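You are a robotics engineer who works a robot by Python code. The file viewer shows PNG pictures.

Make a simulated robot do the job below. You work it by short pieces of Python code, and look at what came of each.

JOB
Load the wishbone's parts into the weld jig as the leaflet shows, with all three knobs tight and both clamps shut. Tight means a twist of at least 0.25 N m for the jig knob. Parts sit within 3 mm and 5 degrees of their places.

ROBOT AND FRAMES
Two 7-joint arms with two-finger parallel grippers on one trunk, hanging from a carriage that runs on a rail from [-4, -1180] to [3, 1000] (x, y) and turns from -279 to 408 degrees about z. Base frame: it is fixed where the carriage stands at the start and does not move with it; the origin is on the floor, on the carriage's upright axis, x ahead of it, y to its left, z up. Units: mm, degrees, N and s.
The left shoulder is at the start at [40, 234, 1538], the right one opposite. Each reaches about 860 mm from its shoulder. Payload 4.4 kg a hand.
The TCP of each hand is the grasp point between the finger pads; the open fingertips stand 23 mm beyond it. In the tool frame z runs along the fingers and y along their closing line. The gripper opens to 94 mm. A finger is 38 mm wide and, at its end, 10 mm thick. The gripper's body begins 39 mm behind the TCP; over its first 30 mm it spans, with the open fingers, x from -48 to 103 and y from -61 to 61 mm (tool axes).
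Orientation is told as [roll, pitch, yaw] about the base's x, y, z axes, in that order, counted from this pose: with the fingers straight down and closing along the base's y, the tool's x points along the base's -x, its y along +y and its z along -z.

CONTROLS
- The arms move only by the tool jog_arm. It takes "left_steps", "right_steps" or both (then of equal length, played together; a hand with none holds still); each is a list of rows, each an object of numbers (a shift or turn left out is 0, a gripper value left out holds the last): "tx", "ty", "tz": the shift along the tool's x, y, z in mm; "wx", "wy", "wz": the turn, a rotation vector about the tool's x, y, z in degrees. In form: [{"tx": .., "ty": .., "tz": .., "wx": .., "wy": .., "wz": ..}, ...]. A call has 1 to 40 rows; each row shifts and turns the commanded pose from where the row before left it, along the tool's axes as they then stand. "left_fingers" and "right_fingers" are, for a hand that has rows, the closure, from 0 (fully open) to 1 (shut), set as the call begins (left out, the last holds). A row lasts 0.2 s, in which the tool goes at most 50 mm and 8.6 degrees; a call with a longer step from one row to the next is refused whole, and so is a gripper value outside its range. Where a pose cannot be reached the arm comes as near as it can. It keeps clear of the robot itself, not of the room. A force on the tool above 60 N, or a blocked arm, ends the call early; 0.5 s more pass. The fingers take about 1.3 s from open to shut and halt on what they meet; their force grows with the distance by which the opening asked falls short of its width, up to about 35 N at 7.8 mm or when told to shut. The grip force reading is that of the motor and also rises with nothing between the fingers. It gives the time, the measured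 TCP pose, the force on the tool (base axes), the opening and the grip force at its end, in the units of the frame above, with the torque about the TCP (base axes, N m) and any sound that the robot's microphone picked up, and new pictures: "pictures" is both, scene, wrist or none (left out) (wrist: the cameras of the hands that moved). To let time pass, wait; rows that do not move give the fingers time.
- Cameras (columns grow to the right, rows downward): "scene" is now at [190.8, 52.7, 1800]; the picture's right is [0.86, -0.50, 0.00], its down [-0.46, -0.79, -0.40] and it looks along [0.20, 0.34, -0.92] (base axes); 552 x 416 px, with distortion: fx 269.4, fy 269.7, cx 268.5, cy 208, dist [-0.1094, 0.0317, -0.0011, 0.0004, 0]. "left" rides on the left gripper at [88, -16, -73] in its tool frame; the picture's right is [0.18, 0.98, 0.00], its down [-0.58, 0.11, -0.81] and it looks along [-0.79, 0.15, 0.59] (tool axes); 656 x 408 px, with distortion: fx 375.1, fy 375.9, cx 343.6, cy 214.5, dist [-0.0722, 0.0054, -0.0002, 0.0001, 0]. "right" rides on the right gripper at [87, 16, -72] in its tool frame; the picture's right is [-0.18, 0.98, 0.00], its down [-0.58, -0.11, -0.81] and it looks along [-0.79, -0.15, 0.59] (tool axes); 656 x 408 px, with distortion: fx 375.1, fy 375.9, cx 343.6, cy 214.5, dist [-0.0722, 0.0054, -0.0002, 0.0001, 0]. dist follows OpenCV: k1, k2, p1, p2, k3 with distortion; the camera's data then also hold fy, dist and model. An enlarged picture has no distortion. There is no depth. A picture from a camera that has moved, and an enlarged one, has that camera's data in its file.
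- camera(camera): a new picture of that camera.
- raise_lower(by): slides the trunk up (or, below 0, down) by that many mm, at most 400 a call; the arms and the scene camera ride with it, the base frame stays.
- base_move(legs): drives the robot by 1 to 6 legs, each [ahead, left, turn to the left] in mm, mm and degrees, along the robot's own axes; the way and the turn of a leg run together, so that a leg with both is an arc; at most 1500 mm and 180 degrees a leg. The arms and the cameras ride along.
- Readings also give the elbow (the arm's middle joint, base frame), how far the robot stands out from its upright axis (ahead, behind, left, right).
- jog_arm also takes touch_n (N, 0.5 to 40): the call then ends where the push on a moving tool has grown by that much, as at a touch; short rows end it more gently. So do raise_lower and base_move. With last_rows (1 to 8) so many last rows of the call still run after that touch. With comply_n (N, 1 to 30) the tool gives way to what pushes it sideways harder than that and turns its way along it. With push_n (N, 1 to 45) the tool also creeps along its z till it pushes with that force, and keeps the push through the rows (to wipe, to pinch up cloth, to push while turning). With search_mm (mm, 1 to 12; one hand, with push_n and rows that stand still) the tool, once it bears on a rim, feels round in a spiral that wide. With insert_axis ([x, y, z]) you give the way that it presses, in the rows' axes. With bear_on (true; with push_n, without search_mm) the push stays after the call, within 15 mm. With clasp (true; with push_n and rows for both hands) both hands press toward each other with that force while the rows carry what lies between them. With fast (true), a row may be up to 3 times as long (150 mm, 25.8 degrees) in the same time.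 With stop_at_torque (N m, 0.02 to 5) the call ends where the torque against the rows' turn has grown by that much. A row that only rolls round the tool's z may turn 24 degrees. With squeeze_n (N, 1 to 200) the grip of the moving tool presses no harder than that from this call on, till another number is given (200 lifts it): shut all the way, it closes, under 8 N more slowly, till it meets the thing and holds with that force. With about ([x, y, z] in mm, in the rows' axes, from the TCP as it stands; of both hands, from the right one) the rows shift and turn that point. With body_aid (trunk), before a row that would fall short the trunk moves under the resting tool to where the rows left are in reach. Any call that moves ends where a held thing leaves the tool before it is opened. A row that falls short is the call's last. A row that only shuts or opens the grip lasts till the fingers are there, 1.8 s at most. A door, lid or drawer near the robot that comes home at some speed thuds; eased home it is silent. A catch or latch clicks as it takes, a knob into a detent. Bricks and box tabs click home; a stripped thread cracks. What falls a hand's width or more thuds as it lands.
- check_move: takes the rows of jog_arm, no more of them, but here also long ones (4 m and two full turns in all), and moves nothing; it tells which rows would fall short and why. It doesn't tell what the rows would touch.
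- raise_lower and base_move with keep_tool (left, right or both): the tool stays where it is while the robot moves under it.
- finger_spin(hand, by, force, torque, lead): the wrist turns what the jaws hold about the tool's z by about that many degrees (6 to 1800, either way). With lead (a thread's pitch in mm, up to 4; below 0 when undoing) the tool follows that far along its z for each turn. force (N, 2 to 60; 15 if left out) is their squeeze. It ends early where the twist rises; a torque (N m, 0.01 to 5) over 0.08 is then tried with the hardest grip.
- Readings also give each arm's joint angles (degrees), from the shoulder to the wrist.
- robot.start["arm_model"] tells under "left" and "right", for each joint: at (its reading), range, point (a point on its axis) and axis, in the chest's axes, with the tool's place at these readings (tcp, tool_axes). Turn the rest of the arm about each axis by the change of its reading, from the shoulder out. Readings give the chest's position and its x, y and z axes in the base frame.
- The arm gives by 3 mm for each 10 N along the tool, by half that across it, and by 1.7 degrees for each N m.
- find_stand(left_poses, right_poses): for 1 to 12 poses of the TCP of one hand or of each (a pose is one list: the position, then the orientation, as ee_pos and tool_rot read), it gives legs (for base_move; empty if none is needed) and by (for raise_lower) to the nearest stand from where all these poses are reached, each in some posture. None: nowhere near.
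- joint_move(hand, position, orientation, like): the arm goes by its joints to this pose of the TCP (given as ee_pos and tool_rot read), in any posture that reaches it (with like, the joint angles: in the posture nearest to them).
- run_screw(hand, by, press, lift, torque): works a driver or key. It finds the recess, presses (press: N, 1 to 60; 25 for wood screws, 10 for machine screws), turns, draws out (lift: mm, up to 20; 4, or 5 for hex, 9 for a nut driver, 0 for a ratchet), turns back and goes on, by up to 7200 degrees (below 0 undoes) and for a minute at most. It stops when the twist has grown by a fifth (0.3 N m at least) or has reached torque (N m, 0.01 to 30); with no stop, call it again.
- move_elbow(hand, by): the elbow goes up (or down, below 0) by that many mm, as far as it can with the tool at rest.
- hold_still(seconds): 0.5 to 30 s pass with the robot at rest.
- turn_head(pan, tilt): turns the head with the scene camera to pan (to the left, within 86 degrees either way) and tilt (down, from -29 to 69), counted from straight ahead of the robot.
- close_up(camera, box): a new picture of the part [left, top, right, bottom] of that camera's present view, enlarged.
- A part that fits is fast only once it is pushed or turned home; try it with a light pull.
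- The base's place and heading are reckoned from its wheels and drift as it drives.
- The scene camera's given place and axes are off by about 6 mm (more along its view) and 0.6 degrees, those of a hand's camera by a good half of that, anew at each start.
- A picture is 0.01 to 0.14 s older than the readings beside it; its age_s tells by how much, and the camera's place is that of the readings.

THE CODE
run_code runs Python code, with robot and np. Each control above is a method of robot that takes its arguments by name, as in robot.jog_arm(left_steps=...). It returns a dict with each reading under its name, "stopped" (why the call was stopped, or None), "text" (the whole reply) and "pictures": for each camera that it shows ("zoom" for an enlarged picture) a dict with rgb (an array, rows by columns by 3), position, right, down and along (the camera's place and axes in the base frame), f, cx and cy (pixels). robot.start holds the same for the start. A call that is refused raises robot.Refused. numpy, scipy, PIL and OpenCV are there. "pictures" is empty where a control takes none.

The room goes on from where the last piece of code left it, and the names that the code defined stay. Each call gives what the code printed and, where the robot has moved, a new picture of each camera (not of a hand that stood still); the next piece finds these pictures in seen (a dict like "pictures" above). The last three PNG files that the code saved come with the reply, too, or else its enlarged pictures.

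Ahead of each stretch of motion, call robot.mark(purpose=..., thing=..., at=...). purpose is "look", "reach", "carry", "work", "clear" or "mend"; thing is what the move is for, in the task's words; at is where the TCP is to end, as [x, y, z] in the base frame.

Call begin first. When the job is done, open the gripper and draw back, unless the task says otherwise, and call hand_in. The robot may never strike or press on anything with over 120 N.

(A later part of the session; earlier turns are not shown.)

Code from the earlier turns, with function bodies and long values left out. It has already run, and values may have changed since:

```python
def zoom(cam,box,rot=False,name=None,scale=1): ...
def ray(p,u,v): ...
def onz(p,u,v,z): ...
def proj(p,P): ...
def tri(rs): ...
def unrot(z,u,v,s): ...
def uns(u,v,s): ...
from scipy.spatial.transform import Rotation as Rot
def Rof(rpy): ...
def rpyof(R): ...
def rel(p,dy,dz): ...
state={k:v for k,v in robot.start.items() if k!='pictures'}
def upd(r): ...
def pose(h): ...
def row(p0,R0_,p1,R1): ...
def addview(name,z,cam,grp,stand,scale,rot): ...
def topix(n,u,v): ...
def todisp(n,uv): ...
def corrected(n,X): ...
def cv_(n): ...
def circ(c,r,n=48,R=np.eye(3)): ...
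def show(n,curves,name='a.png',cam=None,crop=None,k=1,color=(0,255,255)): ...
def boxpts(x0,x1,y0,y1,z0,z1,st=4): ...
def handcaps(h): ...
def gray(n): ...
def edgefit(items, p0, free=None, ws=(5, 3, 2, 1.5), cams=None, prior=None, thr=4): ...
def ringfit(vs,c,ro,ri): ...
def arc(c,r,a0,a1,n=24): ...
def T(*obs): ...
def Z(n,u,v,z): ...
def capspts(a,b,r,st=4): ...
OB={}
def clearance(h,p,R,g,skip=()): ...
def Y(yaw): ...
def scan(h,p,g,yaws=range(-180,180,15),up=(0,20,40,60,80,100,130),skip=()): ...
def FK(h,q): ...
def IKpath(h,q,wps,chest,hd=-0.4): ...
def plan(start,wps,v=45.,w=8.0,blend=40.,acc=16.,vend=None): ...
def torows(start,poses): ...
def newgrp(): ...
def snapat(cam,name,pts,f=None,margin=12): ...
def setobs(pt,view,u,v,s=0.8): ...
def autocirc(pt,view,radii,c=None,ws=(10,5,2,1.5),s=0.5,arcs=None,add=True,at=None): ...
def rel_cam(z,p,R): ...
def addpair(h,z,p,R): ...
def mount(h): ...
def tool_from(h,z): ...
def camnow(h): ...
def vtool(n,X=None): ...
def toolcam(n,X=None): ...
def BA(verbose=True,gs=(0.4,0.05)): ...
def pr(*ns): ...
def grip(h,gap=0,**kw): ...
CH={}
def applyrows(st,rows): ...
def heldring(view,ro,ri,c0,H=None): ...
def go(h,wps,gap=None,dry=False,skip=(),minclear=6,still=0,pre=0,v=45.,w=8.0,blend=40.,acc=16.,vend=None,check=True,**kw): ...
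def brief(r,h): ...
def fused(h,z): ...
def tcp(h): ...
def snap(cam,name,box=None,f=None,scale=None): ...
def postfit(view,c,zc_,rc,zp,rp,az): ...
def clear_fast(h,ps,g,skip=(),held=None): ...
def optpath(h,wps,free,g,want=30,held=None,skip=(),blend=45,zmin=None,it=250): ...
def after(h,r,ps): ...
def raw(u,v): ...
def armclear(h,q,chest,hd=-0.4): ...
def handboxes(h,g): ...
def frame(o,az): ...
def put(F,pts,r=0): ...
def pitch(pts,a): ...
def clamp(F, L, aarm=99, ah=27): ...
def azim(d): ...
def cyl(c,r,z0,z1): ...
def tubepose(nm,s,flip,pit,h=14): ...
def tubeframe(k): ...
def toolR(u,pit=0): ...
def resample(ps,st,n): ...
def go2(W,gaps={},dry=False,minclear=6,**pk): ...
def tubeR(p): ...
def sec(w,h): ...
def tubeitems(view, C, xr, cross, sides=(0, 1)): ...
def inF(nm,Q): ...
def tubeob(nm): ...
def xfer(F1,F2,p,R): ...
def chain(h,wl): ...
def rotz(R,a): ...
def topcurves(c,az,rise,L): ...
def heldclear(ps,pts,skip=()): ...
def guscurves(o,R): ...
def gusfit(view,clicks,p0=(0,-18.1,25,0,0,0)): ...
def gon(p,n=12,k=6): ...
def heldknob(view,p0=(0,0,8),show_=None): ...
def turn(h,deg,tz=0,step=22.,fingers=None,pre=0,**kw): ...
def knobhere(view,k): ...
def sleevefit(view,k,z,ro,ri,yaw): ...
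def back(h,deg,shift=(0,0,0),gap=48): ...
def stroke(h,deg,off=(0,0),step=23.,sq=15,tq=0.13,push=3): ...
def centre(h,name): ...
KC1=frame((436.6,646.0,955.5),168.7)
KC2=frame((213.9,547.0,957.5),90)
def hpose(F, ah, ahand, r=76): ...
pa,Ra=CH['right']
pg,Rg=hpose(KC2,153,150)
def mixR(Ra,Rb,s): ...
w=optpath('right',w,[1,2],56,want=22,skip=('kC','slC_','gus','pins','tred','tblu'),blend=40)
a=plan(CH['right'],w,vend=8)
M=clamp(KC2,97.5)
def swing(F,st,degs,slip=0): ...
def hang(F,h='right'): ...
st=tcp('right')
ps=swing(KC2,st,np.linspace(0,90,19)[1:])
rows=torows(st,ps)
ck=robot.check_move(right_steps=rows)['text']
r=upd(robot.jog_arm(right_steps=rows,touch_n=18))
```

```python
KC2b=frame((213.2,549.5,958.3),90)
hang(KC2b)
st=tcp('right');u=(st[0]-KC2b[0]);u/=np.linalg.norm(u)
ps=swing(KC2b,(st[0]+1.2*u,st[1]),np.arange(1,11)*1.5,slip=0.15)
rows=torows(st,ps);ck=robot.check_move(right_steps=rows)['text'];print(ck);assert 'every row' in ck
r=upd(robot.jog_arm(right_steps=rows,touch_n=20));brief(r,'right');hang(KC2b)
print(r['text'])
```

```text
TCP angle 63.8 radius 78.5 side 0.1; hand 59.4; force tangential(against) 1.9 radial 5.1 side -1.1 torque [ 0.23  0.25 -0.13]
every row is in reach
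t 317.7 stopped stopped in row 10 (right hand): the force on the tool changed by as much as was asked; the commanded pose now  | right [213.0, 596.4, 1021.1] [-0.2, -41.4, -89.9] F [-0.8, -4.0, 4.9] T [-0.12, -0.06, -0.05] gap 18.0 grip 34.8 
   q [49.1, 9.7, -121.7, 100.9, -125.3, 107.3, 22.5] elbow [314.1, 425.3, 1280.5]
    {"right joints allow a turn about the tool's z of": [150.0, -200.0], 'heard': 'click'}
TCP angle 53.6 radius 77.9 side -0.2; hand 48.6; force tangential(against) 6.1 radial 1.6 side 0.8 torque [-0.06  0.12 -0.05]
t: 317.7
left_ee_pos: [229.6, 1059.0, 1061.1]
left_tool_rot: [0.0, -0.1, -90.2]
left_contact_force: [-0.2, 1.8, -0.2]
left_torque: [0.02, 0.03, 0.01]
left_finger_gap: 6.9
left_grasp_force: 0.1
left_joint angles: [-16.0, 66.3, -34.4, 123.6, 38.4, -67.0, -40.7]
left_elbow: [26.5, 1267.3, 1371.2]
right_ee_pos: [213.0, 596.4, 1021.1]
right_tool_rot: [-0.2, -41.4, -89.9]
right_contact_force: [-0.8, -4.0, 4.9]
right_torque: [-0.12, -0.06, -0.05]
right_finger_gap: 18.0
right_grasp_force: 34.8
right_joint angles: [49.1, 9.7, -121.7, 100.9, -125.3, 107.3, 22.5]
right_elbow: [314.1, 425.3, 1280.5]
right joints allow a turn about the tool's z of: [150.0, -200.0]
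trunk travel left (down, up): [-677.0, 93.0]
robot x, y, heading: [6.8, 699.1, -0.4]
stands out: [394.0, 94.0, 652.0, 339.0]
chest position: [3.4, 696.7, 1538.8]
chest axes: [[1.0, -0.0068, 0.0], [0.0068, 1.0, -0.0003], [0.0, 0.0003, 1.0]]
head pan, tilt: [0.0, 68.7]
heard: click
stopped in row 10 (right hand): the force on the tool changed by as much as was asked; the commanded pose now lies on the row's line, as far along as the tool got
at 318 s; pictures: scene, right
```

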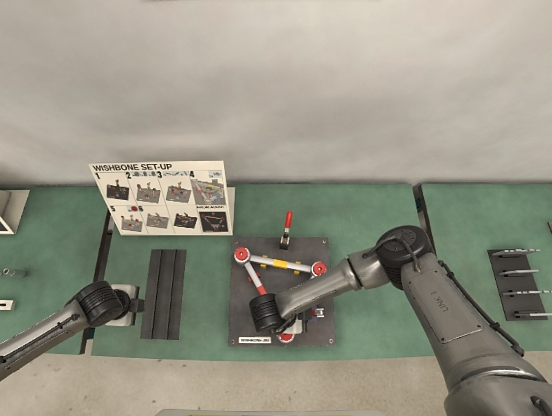

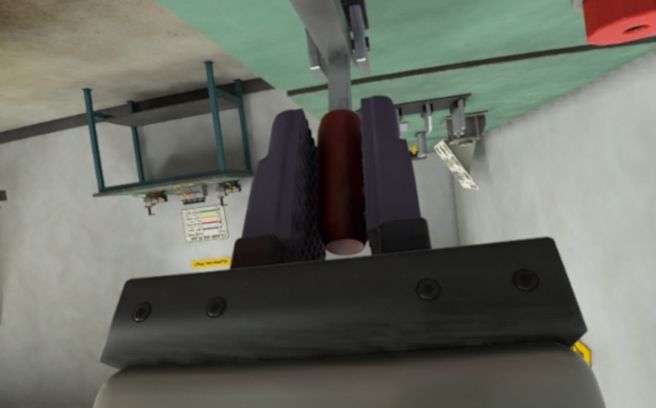

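```python
st=tcp('right')
ps=swing(KC2b,st,[-0.5,-1.0,-1.4])
r=upd(robot.jog_arm(right_steps=torows(st,ps)+[{},{}]));brief(r,'right');hang(KC2b)
# plan for clamp 1
M=clamp(KC2b,97.5,aarm=-1,ah=127)
for k in M: OB['c2'+k]=M[k]
print(OB['wall'][:,0].min())
pa,Ra=tcp('right')
for a0,a1 in ((125,35),(122,45),(118,50)):
    print('---',a0,a1)
    wl=[(pa-40*Ra[:,2],Ra),(np.array([400,630,1110.]),hpose(KC1,153,90)[1])]+[hpose(KC1,153-102*s,a0+(a1-a0)*s) for s in np.linspace(0,1,5)]
    CH['right']=(pa,Ra);chain('right',wl)
    print([clearance('right',p,R,20,skip=('c1h','c1arm','c1pad')) for p,R in wl[2:]], clearance('right',*wl[2],56,skip=('c1h',)))
```

```text
t 318.8 stopped None | right [212.7, 594.6, 1021.6] [-0.3, -40.6, -89.9] F [-0.7, 1.2, 3.3] T [-0.2, -0.41, 0.22] gap 18.0 grip 34.7 
   q [49.2, 10.2, -121.6, 101.6, -125.7, 106.7, 22.5] elbow [311.5, 419.4, 1282.4]
    {'left_mean force': [0.23, 0.25, 0.08], 'right_mean force': [-0.47, 1.61, 3.18], "right joints allow a turn about the tool's z of": [150.0, -200.0]}
TCP angle 54.4 radius 78.0 side -0.3; hand 49.4; force tangential(against) 0.9 radial 3.4 side 0.7 torque [-0.41  0.2   0.22]
686.0
--- 125 35
every row is in reach
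[ 214.  621. 1052.] [ -0. -41. -90.] [  50.    8. -119.  104. -122.  111.   25.] [ 320.  438. 1287.] (120, 'c2h')
[ 400.  630. 1110.] [  0.   0. -11.] [  77.   21. -120.  105. -114.   61.  -75.] [ 387.  351. 1442.] (194, 'c1pad')
[503. 633. 990.] [  0.  35. -11.] [  52.  -14. -109.   -3.  -65.   87. -160.] [ 303.  610. 1313.] (89, 'c1h')
[ 482.  637. 1016.] [  0.  12. -11.] [  44.  -35. -114.  -45.  -66.   73. -177.] [ 233.  702. 1322.] (111, 'c1arm')
[ 452.  643. 1030.] [  0. -10. -11.] [  33.  -48. -118.  -67.  -61.   50. -186.] [ 155.  759. 1337.] (109, 'c1pad')
[ 419.  649. 1029.] [ -0. -32. -11.] [  17.  -54. -125.  -76.  -47.   22. -197.] [  85.  781. 1345.] (114, 'c1pad')
[ 390.  655. 1015.] [  0. -55. -11.] [  -4.  -47. -148.  -72.  -28.   -5. -199.] [   2.  748. 1298.] (63, 'c2h')
[(33.3, 'wall'), (36.9, 'c1post'), (41.4, 'c1post'), (38.7, 'c1post'), (20.8, 'gus')] (33.3, 'wall')
--- 122 45
every row is in reach
[ 214.  621. 1052.] [ -0. -41. -90.] [  50.    8. -119.  104. -122.  111.   25.] [ 320.  438. 1287.] (120, 'c2h')
[ 400.  630. 1110.] [  0.   0. -11.] [  77.   21. -120.  105. -114.   61.  -75.] [ 387.  351. 1442.] (194, 'c1pad')
[503. 633. 990.] [ -0.  32. -11.] [  56.   -4. -107.   20.  -70.   79. -148.] [ 344.  517. 1322.] (97, 'c1h')
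[ 482.  637. 1016.] [  0.  13. -11.] [  66.   11. -117.   66.  -87.   57. -113.] [ 376.  414. 1375.] (106, 'c1arm')
[ 452.  643. 1030.] [  0.  -7. -11.] [  72.   12. -126.   86. -118.   52.  -77.] [ 388.  404. 1406.] (111, 'c1pad')
[ 419.  649. 1029.] [  0. -26. -11.] [  69.   10. -130.   96. -147.   66.  -52.] [ 383.  417. 1387.] (116, 'c1pad')
[ 390.  655. 1015.] [  0. -45. -11.] [  63.    5. -136.   95. -165.   84.  -39.] [ 364.  449. 1346.] (83, 'c2h')
[(33.7, 'c1post'), (36.9, 'c1post'), (42.4, 'c1post'), (40.4, 'c1post'), (35.8, 'gus')] (36.4, 'c1arm')
--- 118 50
every row is in reach
[ 214.  621. 1052.] [ -0. -41. -90.] [  50.    8. -119.  104. -122.  111.   25.] [ 320.  438. 1287.] (120, 'c2h')
[ 400.  630. 1110.] [  0.   0. -11.] [  77.   21. -120.  105. -114.   61.  -75.] [ 387.  351. 1442.] (194, 'c1pad')
[503. 633. 990.] [ -0.  28. -11.] [  58.    1. -108.   32.  -72.   74. -141.] [ 353.  484. 1330.] (100, 'c1h')
[ 482.  637. 1016.] [  0.  11. -11.] [  66.   12. -117.   67.  -89.   56. -111.] [ 377.  412. 1377.] (105, 'c1arm')
[ 452.  643. 1030.] [  0.  -6. -11.] [  72.   13. -126.   86. -117.   52.  -78.] [ 388.  403. 1405.] (110, 'c1pad')
[ 419.  649. 1029.] [  0. -23. -11.] [  69.   11. -129.   95. -144.   64.  -54.] [ 383.  413. 1389.] (111, 'c1pad')
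[ 390.  655. 1015.] [  0. -40. -11.] [  63.    6. -134.   96. -162.   80.  -41.] [ 367.  441. 1352.] (92, 'c2h')
[(33.3, 'c1post'), (36.5, 'c1post'), (42.5, 'c1post'), (41.2, 'c1post'), (40.6, 'c1post')] (36.9, 'c1post')
at 319 s; pictures: scene
```

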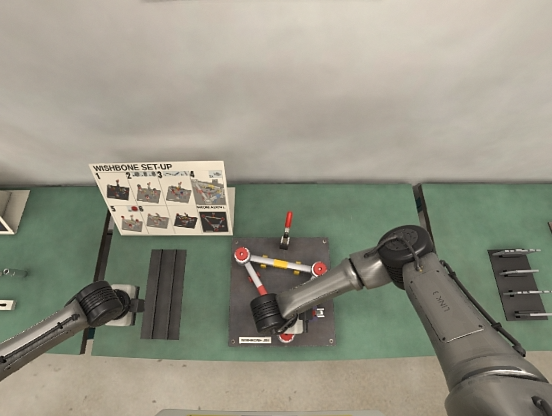

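```python
st=tcp('right')
ps=swing(KC2b,st,[-0.5,-1.0,-1.5,-2.0])
r=upd(robot.jog_arm(right_steps=torows(st,ps)+[{},{}],touch_n=5));brief(r,'right');hang(KC2b)
```

```text
t 320.2 stopped None | right [214.2, 593.7, 1023.5] [-0.1, -38.5, -89.9] F [1.7, 2.7, 0.0] T [-0.24, -0.25, 0.1] gap 18.0 grip 35.5 
   q [49.6, 11.4, -121.5, 103.3, -126.7, 105.2, 22.6] elbow [315.4, 415.2, 1284.6]
    {'left_mean force': [-0.1, -0.07, -0.47], 'right_mean force': [2.35, 1.73, -0.65], "right joints allow a turn about the tool's z of": [160.0, -200.0]}
TCP angle 56.0 radius 77.9 side -0.9; hand 51.6; force tangential(against) -2.2 radial 1.5 side -1.7 torque [-0.25  0.24  0.1 ]
at 320 s; pictures: scene
```

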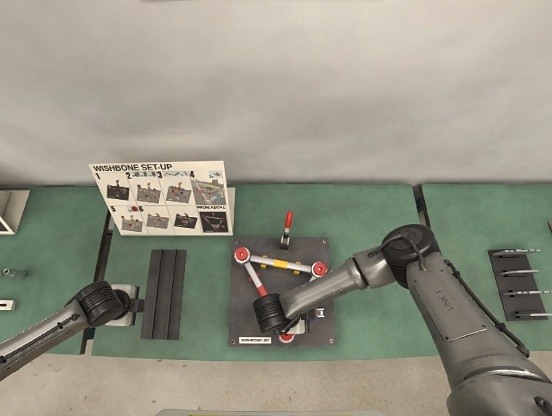

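```python
st=tcp('right')
ps=swing(KC2b,st,np.arange(1,8)*1.0)
r=upd(robot.jog_arm(right_steps=torows(st,ps),touch_n=24));brief(r,'right');hang(KC2b)
```

```text
t 321.9 stopped None | right [214.2, 595.6, 1021.0] [-0.2, -44.7, -90.0] F [-2.9, -9.6, 18.4] T [0.21, -0.26, 0.22] gap 18.1 grip 35.2 
   q [50.4, 6.9, -124.5, 98.6, -121.4, 107.4, 24.1] elbow [317.8, 440.2, 1289.0]
    {"right joints allow a turn about the tool's z of": [150.0, -200.0]}
TCP angle 53.7 radius 77.6 side -1.2; hand 45.3; force tangential(against) 18.6 radial 9.1 side 2.9 torque [-0.26 -0.21  0.22]
at 322 s; pictures: scene, right
```

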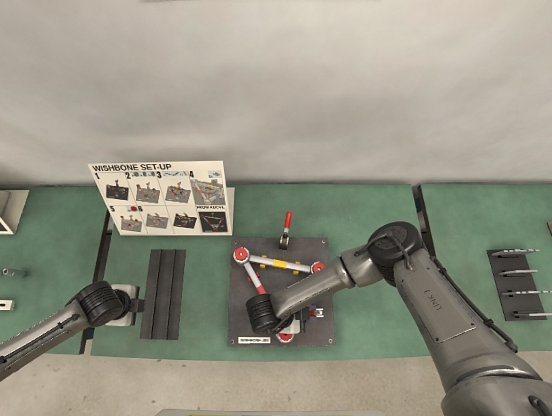

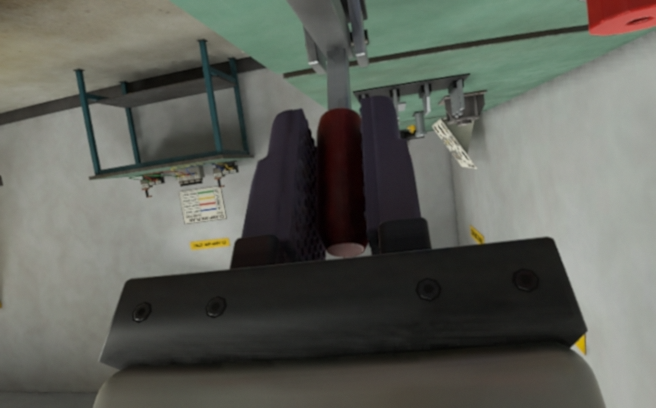

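```python
robot.mark(purpose='clear',thing='clamp',at=[214,618,1043])
r=grip('right',56)
CH['right']=tcp('right');pa,Ra=CH['right']
snap('right','c2c',None)
pg,Rg=hpose(KC1,153,110,r=77)
print(pg,rpyof(Rg))
w=[(pa-34*Ra[:,2]+[0,0,6],Ra),(np.array([300,640,1085.]),mixR(Ra,Rg,.4)),(np.array([440,640,1085.]),mixR(Ra,Rg,.85)),(pg-42*Rg[:,2],Rg),(pg,Rg)]
w=optpath('right',w,[1,2],56,want=24,blend=40)
ps=go('right',w,gap=56,dry=True,vend=8,v=40,w=7.5)
print([clearance('right',p,R,56) for p,R in ps])
chain('right',w+swing(KC1,(pg,Rg),[25,50,75,102],slip=.38))
print(robot.check_move(right_steps=torows(CH['right'],ps+swing(KC1,(pg,Rg),np.linspace(0,104,15)[1:],slip=.38)))['text'])
```

```text
t 323.6 stopped None | right [214.1, 596.1, 1021.2] [-0.2, -44.9, -89.8] F [-0.3, 0.4, -1.1] T [0.01, 0.01, -0.01] gap 55.8 grip 0.0 
   q [50.5, 7.0, -124.5, 98.7, -121.4, 107.5, 24.1] elbow [317.2, 441.1, 1289.2]
    {'left_mean force': [-0.42, 0.14, -0.27], 'right_mean force': [0.07, -1.01, -0.08], "right joints allow a turn about the tool's z of": [150.0, -200.0]}
[503.8775225  632.55662445 990.45726848] [  0.   20.  -11.3]
[[214.0, 620.0, 1051.0], [225.0, 633.0, 1098.0], [438.0, 647.0, 1086.0], [518.0, 630.0, 1030.0], [504.0, 633.0, 990.0]]
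[18. 18. 18. 18. 19. 20. 22. 24. 26. 29. 32. 35. 38. 40. 41. 41. 41. 44. 51. 60. 72. 64. 51. 40. 31. 26. 26. 25. 25. 26. 25. 22. 24. 20. 18. 18. 18.]
19 rows; clearance (18.0, 'c2h') ; every row is in reach
[(18.2, 'c2h'), (18.0, 'c2h'), (18.8, 'c2h'), (22.2, 'c2h'), (27.8, 'c2h'), (34.9, 'c2h'), (40.1, 'c2h'), (41.3, 'c2h'), (50.4, 'c2h'), (72.2, 'c1pad'), (43.6, 'c1pad'), (26.0, 'c1pad'), (25.3, 'c1arm'), (25.6, 'c1arm'), (25.5, 'c1h'), (19.0, 'c1h'), (18.5, 'c1h'), (18.5, 'c1h'), (18.5, 'c1h')]
every row is in reach
[ 214.  620. 1051.] [ -0. -45. -90.] [  52.    5. -122.  101. -118.  111.   26.] [ 326.  455. 1295.] (122, 'c2h')
[ 225.  633. 1098.] [-12. -19. -55.] [  62.   11. -121.  118. -122.   95.   -3.] [ 362.  417. 1350.] (181, 'c2h')
[ 438.  647. 1086.] [ -6.  11. -23.] [  70.   17. -111.   86.  -97.   67.  -86.] [ 381.  379. 1402.] (170, 'c1arm')
[ 518.  630. 1030.] [  0.  20. -11.] [  62.    9. -105.   51.  -83.   70. -128.] [ 369.  433. 1358.] (137, 'c1h')
[504. 633. 990.] [  0.  20. -11.] [  58.    6. -106.   45.  -84.   67. -131.] [ 356.  451. 1335.] (95, 'c1h')
[ 483.  637. 1016.] [  0.   4. -11.] [  65.   14. -114.   71. -102.   56. -103.] [ 371.  401. 1370.] (108, 'c1arm')
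[ 454.  643. 1031.] [  0. -11. -11.] [  67.   15. -120.   87. -128.   58.  -76.] [ 375.  390. 1383.] (105, 'c1pad')
[ 421.  649. 1031.] [ -0. -26. -11.] [  65.   14. -123.   96. -151.   70.  -57.] [ 368.  398. 1366.] (117, 'c1pad')
[ 389.  655. 1015.] [ -0. -43. -11.] [  59.    9. -129.   95. -169.   84.  -46.] [ 350.  425. 1330.] (88, 'c2h')
every row is in reach
at 324 s; pictures: scene, right
```

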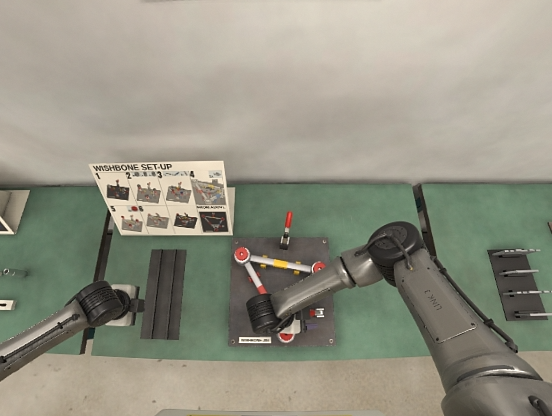

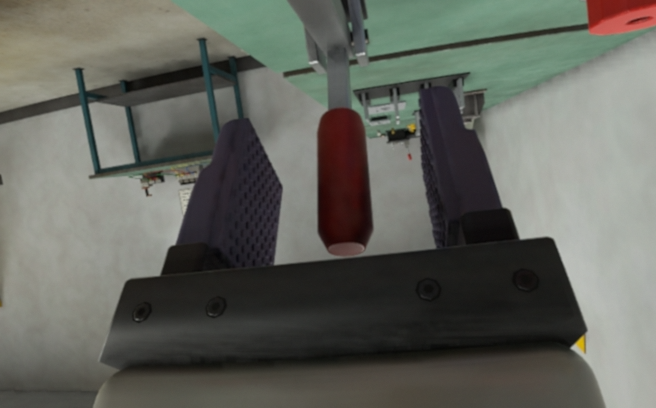

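```python
w[1]=(np.array([240.,636,1090]),mixR(Ra,Rg,.3))
ps=go('right',w,gap=56,dry=True,vend=8,v=40,w=7.5)
print(clear_fast('right',plan(CH['right'],w,v=12,w=2.5),56).round(0))
robot.mark(purpose='reach',thing='clamp',at=pg.round(1).tolist())
r=go('right',w,gap=56,vend=8,v=40,w=7.5,minclear=15)
snap('right','c1a',None)
M=clamp(KC1,77.5)
show('c1a',[M['h'][:,:3],M['post'][:,:3],M['arm'][:,:3]],'c1b.png')
snapat('scene','c2s2',np.array([[130,500,960],[260,700,960],[214,600,1060]]),'c2s.png',margin=6)
```

```text
19 rows; clearance (15.7, 'c2h') ; every row is in reach
[18. 18. 18. 17. 16. 16. 16. 17. 18. 20. 23. 25. 28. 30. 32. 34. 35. 37. 40. 44. 49. 55. 62. 70. 64. 57. 50. 43. 37. 31. 27. 25. 24. 25. 25. 25. 25. 25. 26.
 26. 23. 22. 26. 22. 20. 19. 18. 18. 18.]
19 rows; clearance (15.7, 'c2h') ; every row is in reach
t 327.9 stopped None | right [503.3, 636.1, 986.7] [-0.3, 19.6, -11.7] F [1.0, 0.5, 0.3] T [-0.05, 0.01, 0.03] gap 55.8 grip 0.1 
   q [57.6, 5.2, -105.5, 43.7, -84.2, 66.9, -130.7] elbow [354.5, 460.4, 1328.5]
    {"right joints allow a turn about the tool's z of": [300.0, -40.0]}
   tcp [503.04 636.05 986.57] [ -0.29  19.63 -11.67] minus cmd [-0.84  3.49 -3.89] [-0.34 -0.31 -0.27]
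at 328 s; pictures: scene, right, c1b.png, c2s.png
```

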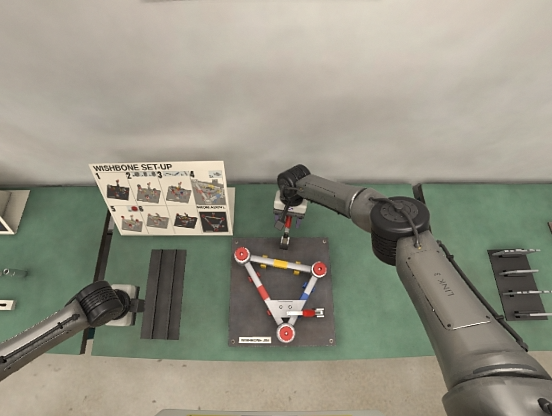

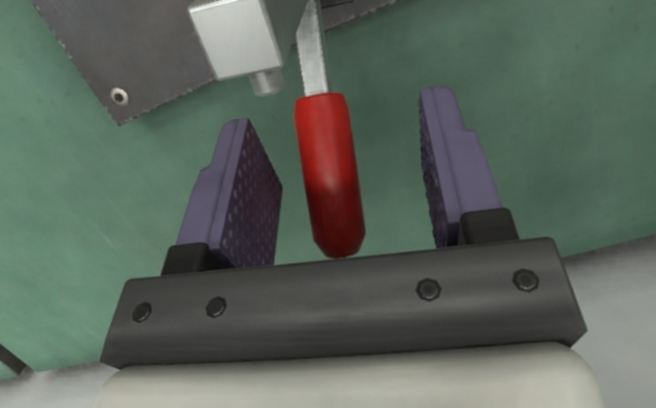

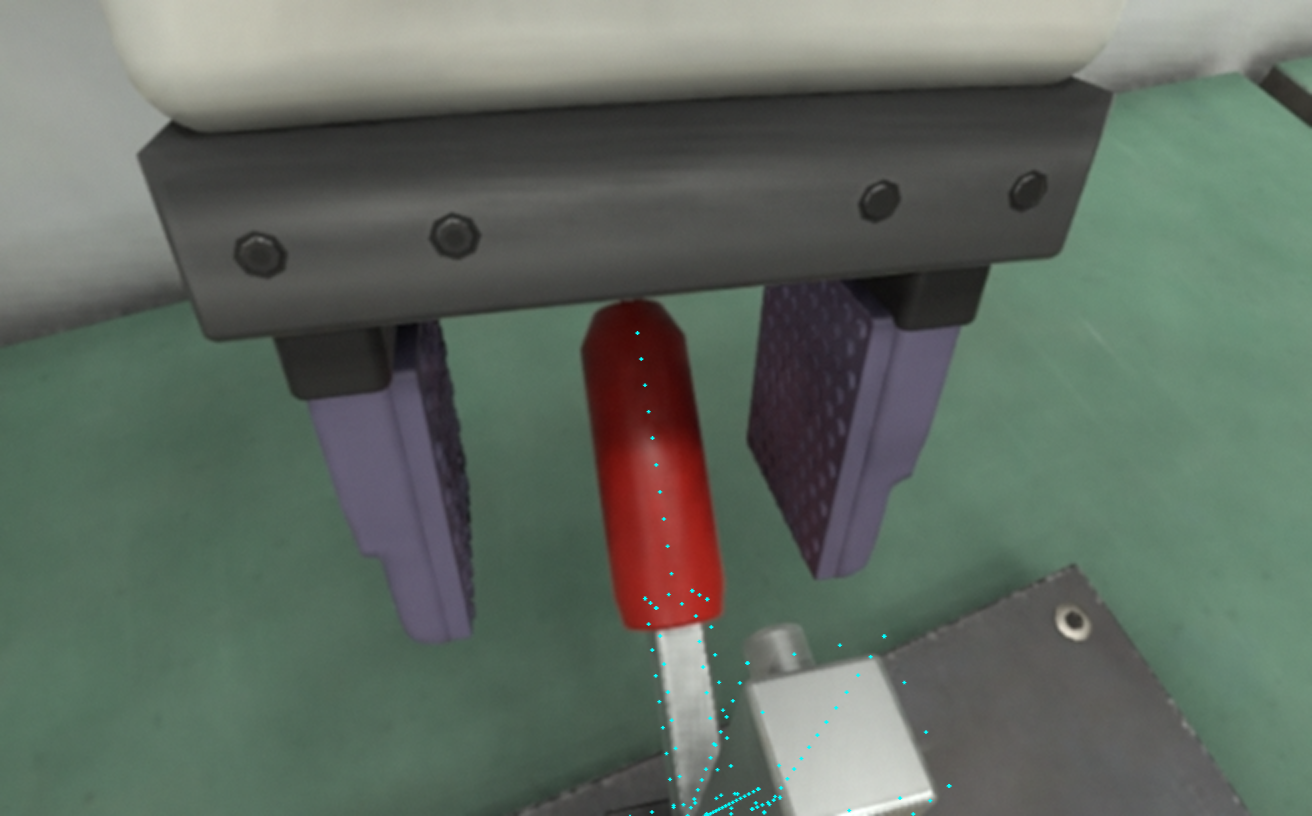

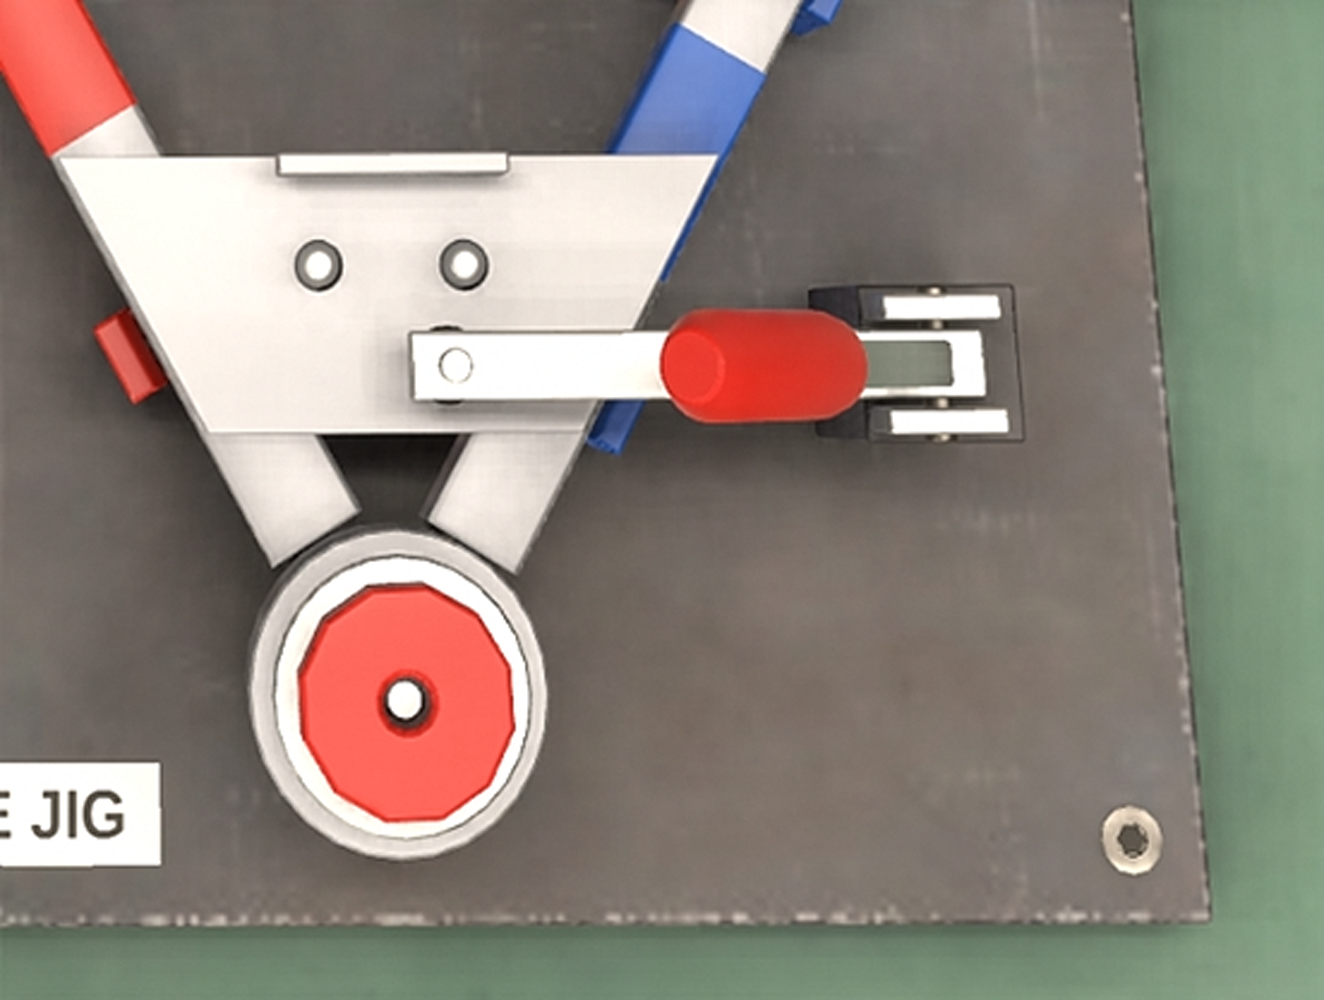

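```python
robot.mark(purpose='work',thing='clamp',at=hpose(KC1,54,50,77)[0].round(1).tolist())
st=tcp('right');tgt=(pg+KC1[1]@np.array([0,-0.4,0]),Rg)
rows=torows(st,[tgt])+[{}]*5
r=upd(robot.jog_arm(right_steps=rows,right_fingers=1.));brief(r,'right');hang(KC1)
assert 15<state['right_finger_gap']<22 and state['right_grasp_force']>25 and np.linalg.norm(state['right_contact_force'])<12
st=tcp('right');ps=swing(KC1,st,np.linspace(0,88,18)[1:],slip=.40)
print(ps[-1][0],rpyof(ps[-1][1]))
rows=torows(st,ps);ck=robot.check_move(right_steps=rows)['text'];print(ck);assert 'every row' in ck
r=upd(robot.jog_arm(right_steps=rows,touch_n=18));brief(r,'right');hang(KC1)
snap('right','c1c',None)
M=clamp(KC1,77.5,aarm=11,ah=115)
show('c1c',[M['h'][:,:3],M['post'][:,:3],M['arm'][:,:3]],'c1b.png')
```

```text
t 329.1 stopped None | right [504.3, 632.6, 990.4] [0.1, 20.3, -11.2] F [1.4, -0.3, -0.4] T [0.02, 0.04, -0.02] gap 17.7 grip 35.1 
   q [57.9, 5.9, -105.1, 44.3, -83.7, 67.5, -131.5] elbow [356.6, 450.7, 1332.0]
    {'left_mean force': [-0.15, 0.14, -0.43], 'right_mean force': [-0.06, 0.06, 0.18], "right joints allow a turn about the tool's z of": [300.0, -40.0]}
TCP angle 153.1 radius 77.7 side 0.5; hand 110.3; force tangential(against) 1.0 radial 1.1 side 0.0 torque [-0.01 -0.04 -0.02]
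[ 404.39012292  651.91595345 1025.93700786] [  0.01575647 -32.54086904 -11.17526243]
every row is in reach
t 334.3 stopped None | right [405.2, 652.0, 1028.8] [0.0, -33.6, -11.3] F [0.5, 1.1, 8.7] T [-0.2, -0.24, 0.01] gap 17.8 grip 35.3 
   q [62.8, 12.1, -125.4, 97.6, -158.5, 76.5, -51.4] elbow [362.0, 407.3, 1350.2]
    {"right joints allow a turn about the tool's z of": [230.0, -140.0]}
TCP angle 66.4 radius 79.9 side 0.1; hand 56.4; force tangential(against) 3.7 radial 7.9 side -1.2 torque [0.15 0.27 0.01]
at 334 s; pictures: scene, right, c1b.png
```

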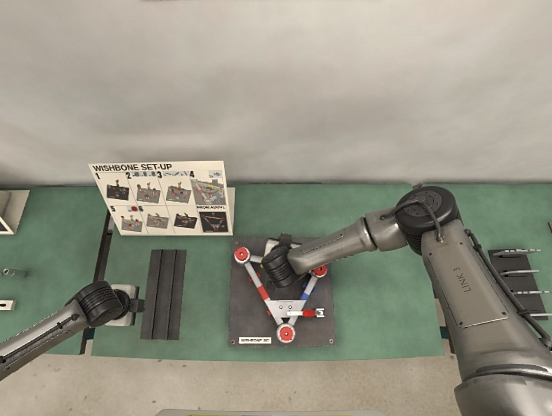

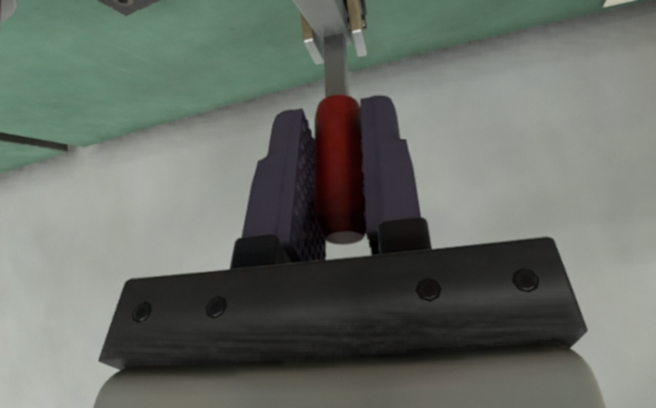

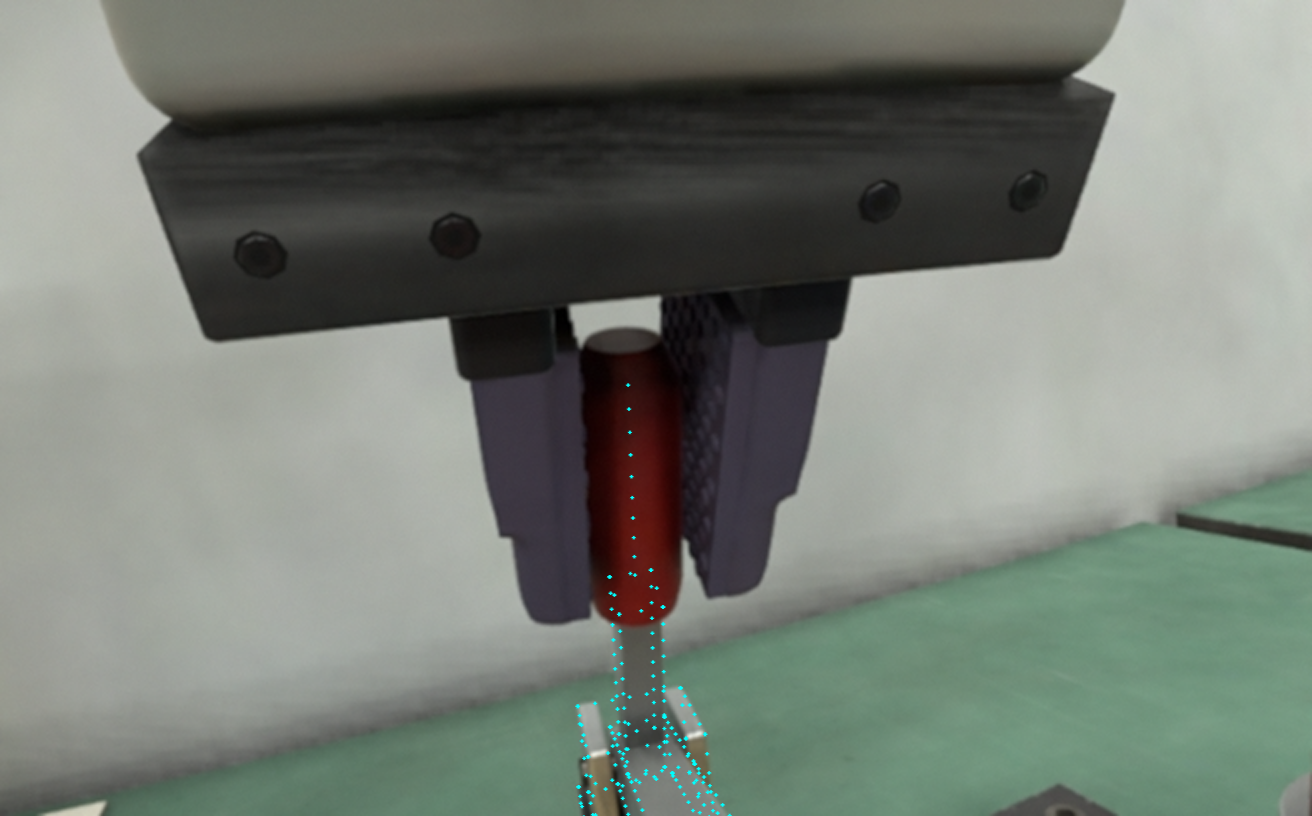

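```python
st=tcp('right');u=(st[0]-KC1[0]);u/=np.linalg.norm(u)
ps=swing(KC1,(st[0]+1.8*u,st[1]),np.r_[np.arange(1,5)*2.0,8+np.arange(1,11)*1.2],slip=0.4)
rows=torows(st,ps);ck=robot.check_move(right_steps=rows)['text'];print(ck);assert 'every row' in ck
print(min(clearance('right',p,R,20,skip=('c1h','c1arm','c1pad')) for p,R in ps))
r=upd(robot.jog_arm(right_steps=rows,touch_n=20));brief(r,'right');hang(KC1)
print(r['stopped'],r.get('heard'))
```

```text
every row is in reach
(33.6, 'gus')
t 337.6 stopped stopped in row 14 (right hand): the force on the tool changed by as much as was asked; the commanded pose now  | right [389.9, 655.9, 1019.6] [0.0, -44.2, -11.3] F [3.9, 0.3, 2.0] T [0.02, -0.08, 0.07] gap 17.8 grip 35.4 
   q [63.9, 4.8, -136.0, 96.3, -163.9, 84.0, -38.3] elbow [364.6, 451.2, 1354.2]
    {"right joints allow a turn about the tool's z of": [210.0, -140.0], 'heard': 'click'}
TCP angle 53.5 radius 80.2 side -0.2; hand 45.8; force tangential(against) 4.2 radial -0.6 side -1.1 torque [-0.04  0.07  0.07]
stopped in row 14 (right hand): the force on the tool changed by as much as was asked; the commanded pose now lies on the row's line, as far along as the tool got click
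at 338 s; pictures: scene, right
```

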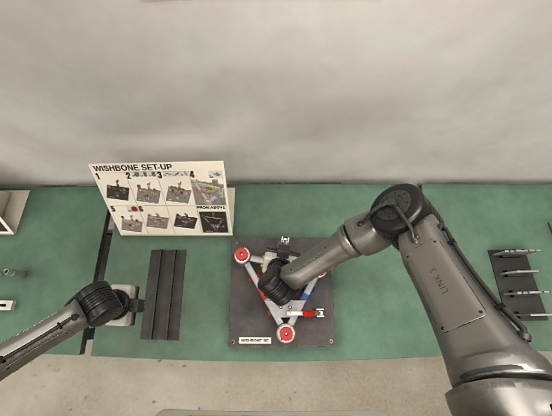

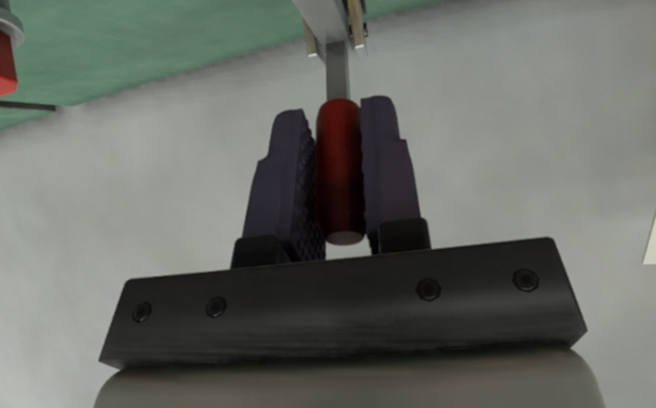

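```python
M=clamp(KC1,77.5,aarm=-1,ah=127)
for k in M: OB['c1'+k]=M[k]
pe=np.array([320.,400,1130])
robot.mark(purpose='clear',thing='clamp',at=pe.tolist())
r=grip('right',56)
CH['right']=tcp('right');pa,Ra=CH['right'];Re=Y(-25)
w=[(pa-62*Ra[:,2]+[0,0,10],mixR(Ra,Re,.08)),(np.array([335.,590,1112]),mixR(Ra,Re,.4)),(pe,Re)]
ps=plan(CH['right'],w,v=42,w=7.5,blend=30)
print([clearance('right',p,R,56) for p,R in ps]);cl=clear_fast('right',plan(CH['right'],w,v=12,w=2.5,blend=30),56);print(cl.round(0))
print(clearance('left',*tcp('left'),94))
rows=torows(CH['right'],ps);ck=robot.check_move(right_steps=rows)['text'];print(ck)
assert cl.min()>13 and 'every row' in ck
r=upd(robot.jog_arm(right_steps=rows,left_steps=[{} for _ in rows],right_fingers=0.,left_fingers=0.));brief(r,'right');brief(r,'left');after('right',r,[CH['right']]+ps)
snap('scene','fin',[222,225,342,352],'fin.png')
snap('left','finl',None,'finl.png')
```

```text
t 339.4 stopped None | right [389.9, 655.9, 1019.7] [0.0, -44.2, -11.3] F [0.0, 0.6, -0.5] T [0.01, 0.01, 0.01] gap 55.7 grip 0.1 
   q [63.9, 4.8, -136.0, 96.3, -163.9, 83.9, -38.4] elbow [369.0, 452.7, 1353.6]
    {'left_mean force': [-0.07, 0.2, 0.02], 'right_mean force': [0.07, -0.08, -0.23], "right joints allow a turn about the tool's z of": [210.0, -140.0]}
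[(18.2, 'c1h'), (18.6, 'c1h'), (30.9, 'c1h'), (43.3, 'c1h'), (65.2, 'c1h'), (92.2, 'c1h'), (113.8, 'c2h'), (130.7, 'kB'), (142.1, 'kB'), (154.2, 'kB'), (160.0, 'kB')]
[ 18.  18.  18.  22.  26.  30.  33.  37.  41.  45.  52.  59.  66.  74.  82.  91.  99. 105. 111. 118. 126. 130. 131. 134. 138. 142. 148. 154. 160.]
(260.6, 'kA')
every row is in reach
t 342.1 stopped None | right [318.8, 400.4, 1129.7] [0.2, -0.1, -24.7] F [-0.7, -0.4, 0.1] T [-0.02, -0.02, 0.0] gap 93.6 grip 0.1 
   q [75.8, 61.6, -123.5, 125.6, -126.6, 58.9, -79.2] elbow [231.9, 142.2, 1476.8]
    {"left joints allow a turn about the tool's z of": [140.0, -280.0], "right joints allow a turn about the tool's z of": [260.0, -100.0]}
t 342.1 stopped None | left [228.5, 1058.2, 1060.8] [0.0, -0.1, -90.1] F [-0.1, 0.4, -0.7] T [0.03, 0.0, 0.0] gap 93.7 grip 0.1 
   q [-15.9, 66.2, -34.5, 123.3, 38.3, -66.8, -40.8] elbow [25.2, 1266.5, 1371.9]
    {"left joints allow a turn about the tool's z of": [140.0, -280.0], "right joints allow a turn about the tool's z of": [260.0, -100.0]}
   tcp [ 318.14  400.07 1129.24] [  0.21  -0.04 -24.67] minus cmd [-1.86  0.07 -0.76] [ 0.18 -0.13  0.33]
at 342 s; pictures: scene, right, left, fin.png, finl.png
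```

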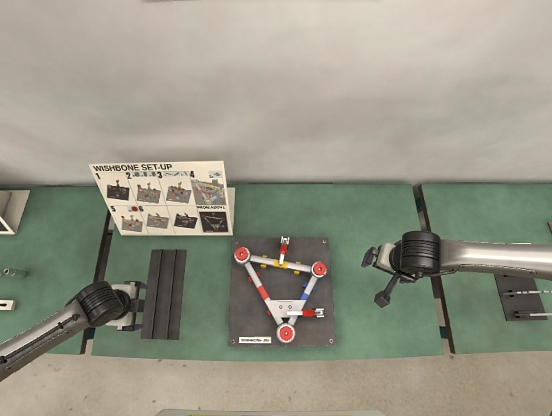

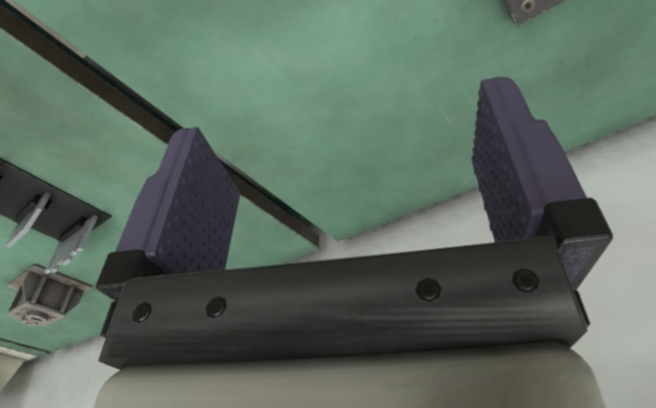

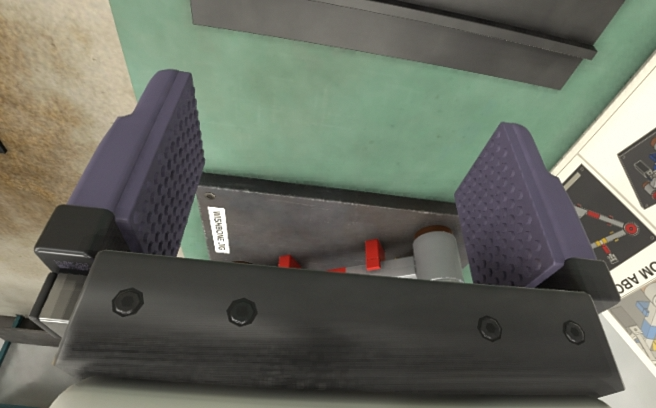

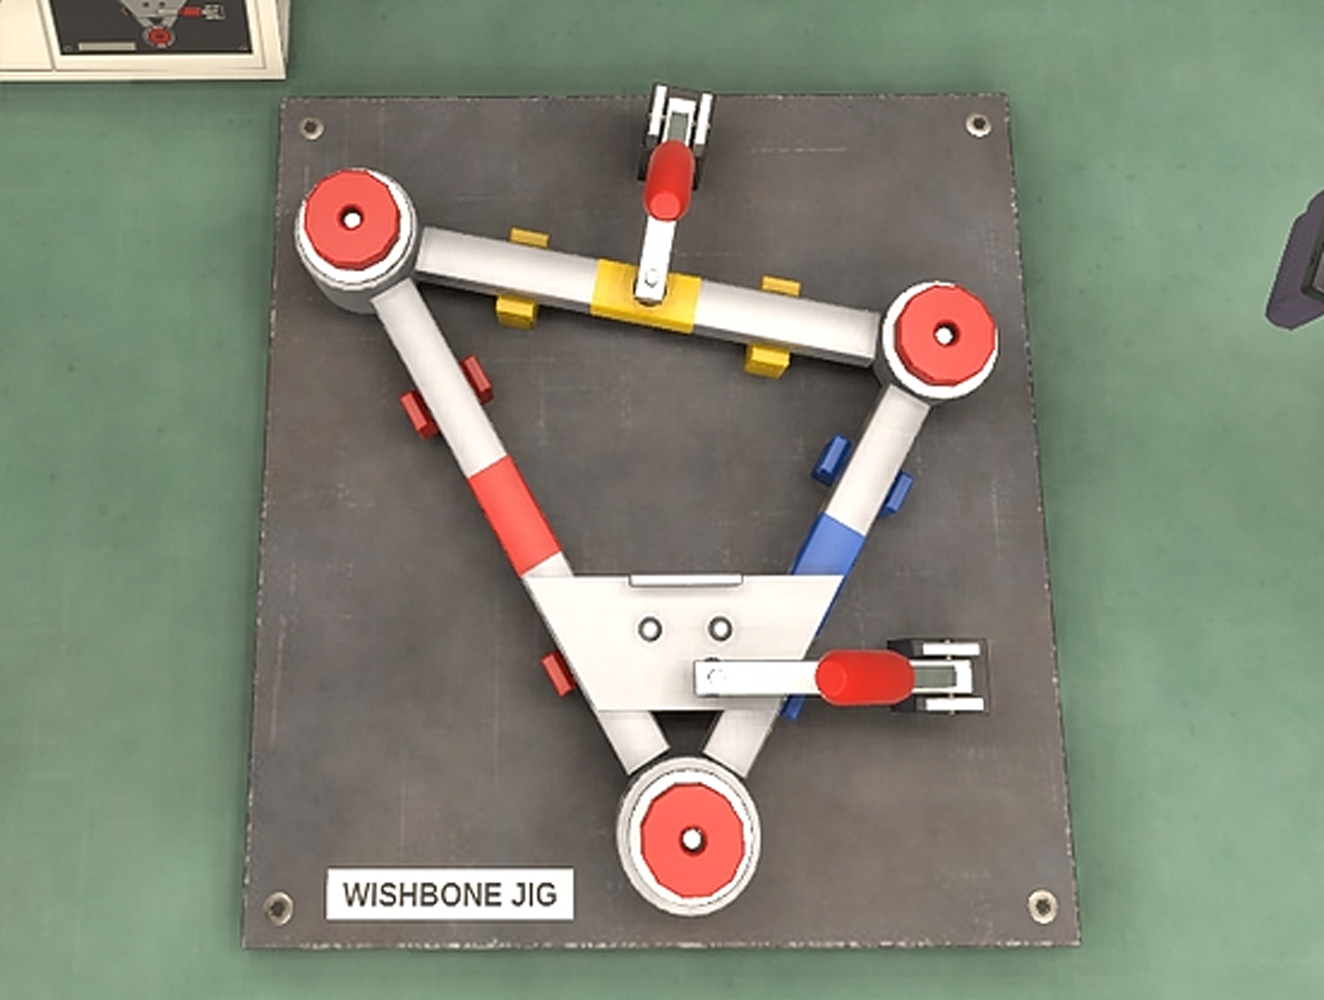

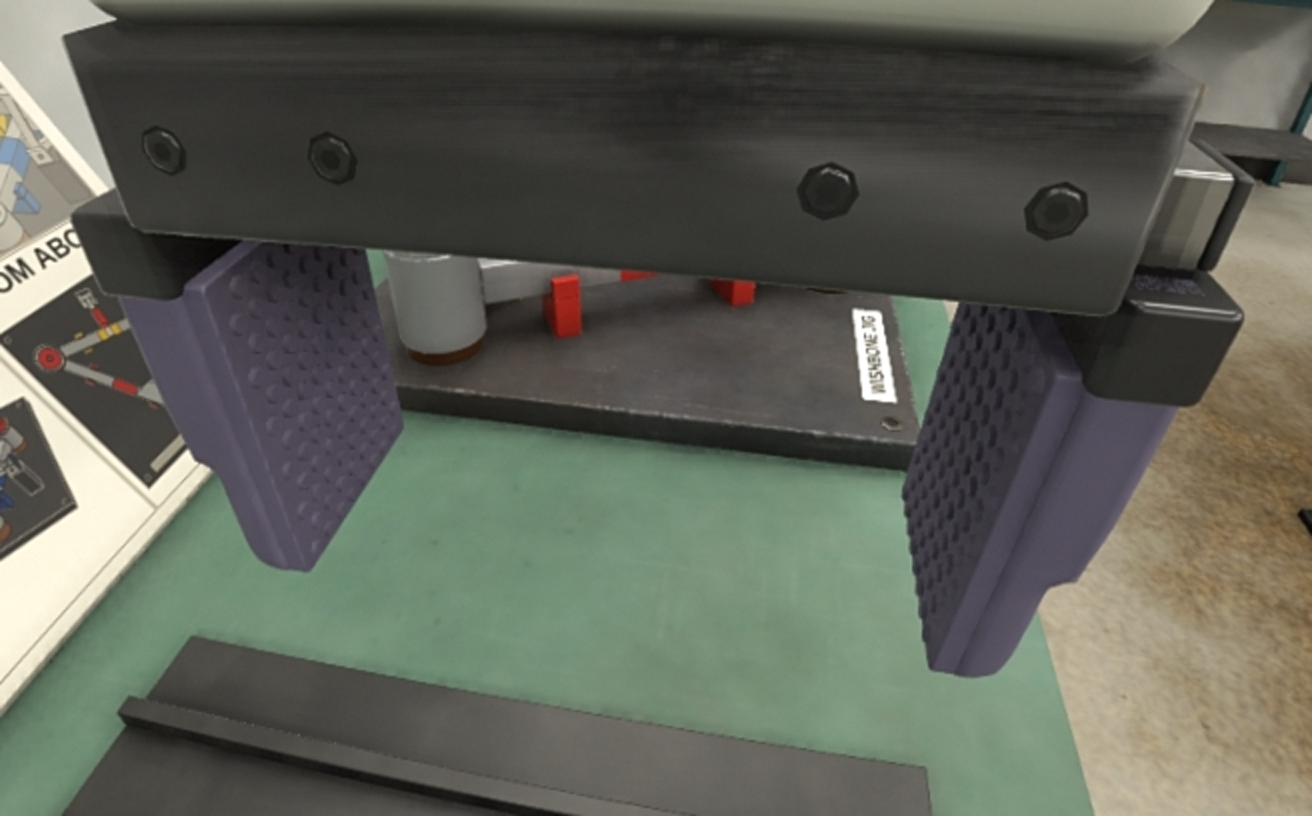

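```python
snap('scene','f1',[230,232,332,292],'f1.png')
snap('scene','f2',[255,285,332,346],'f2.png')
snap('scene','f3',[88,158,236,238],'f3.png')
```

```text
at 342 s; pictures: f1.png, f2.png, f3.png
```

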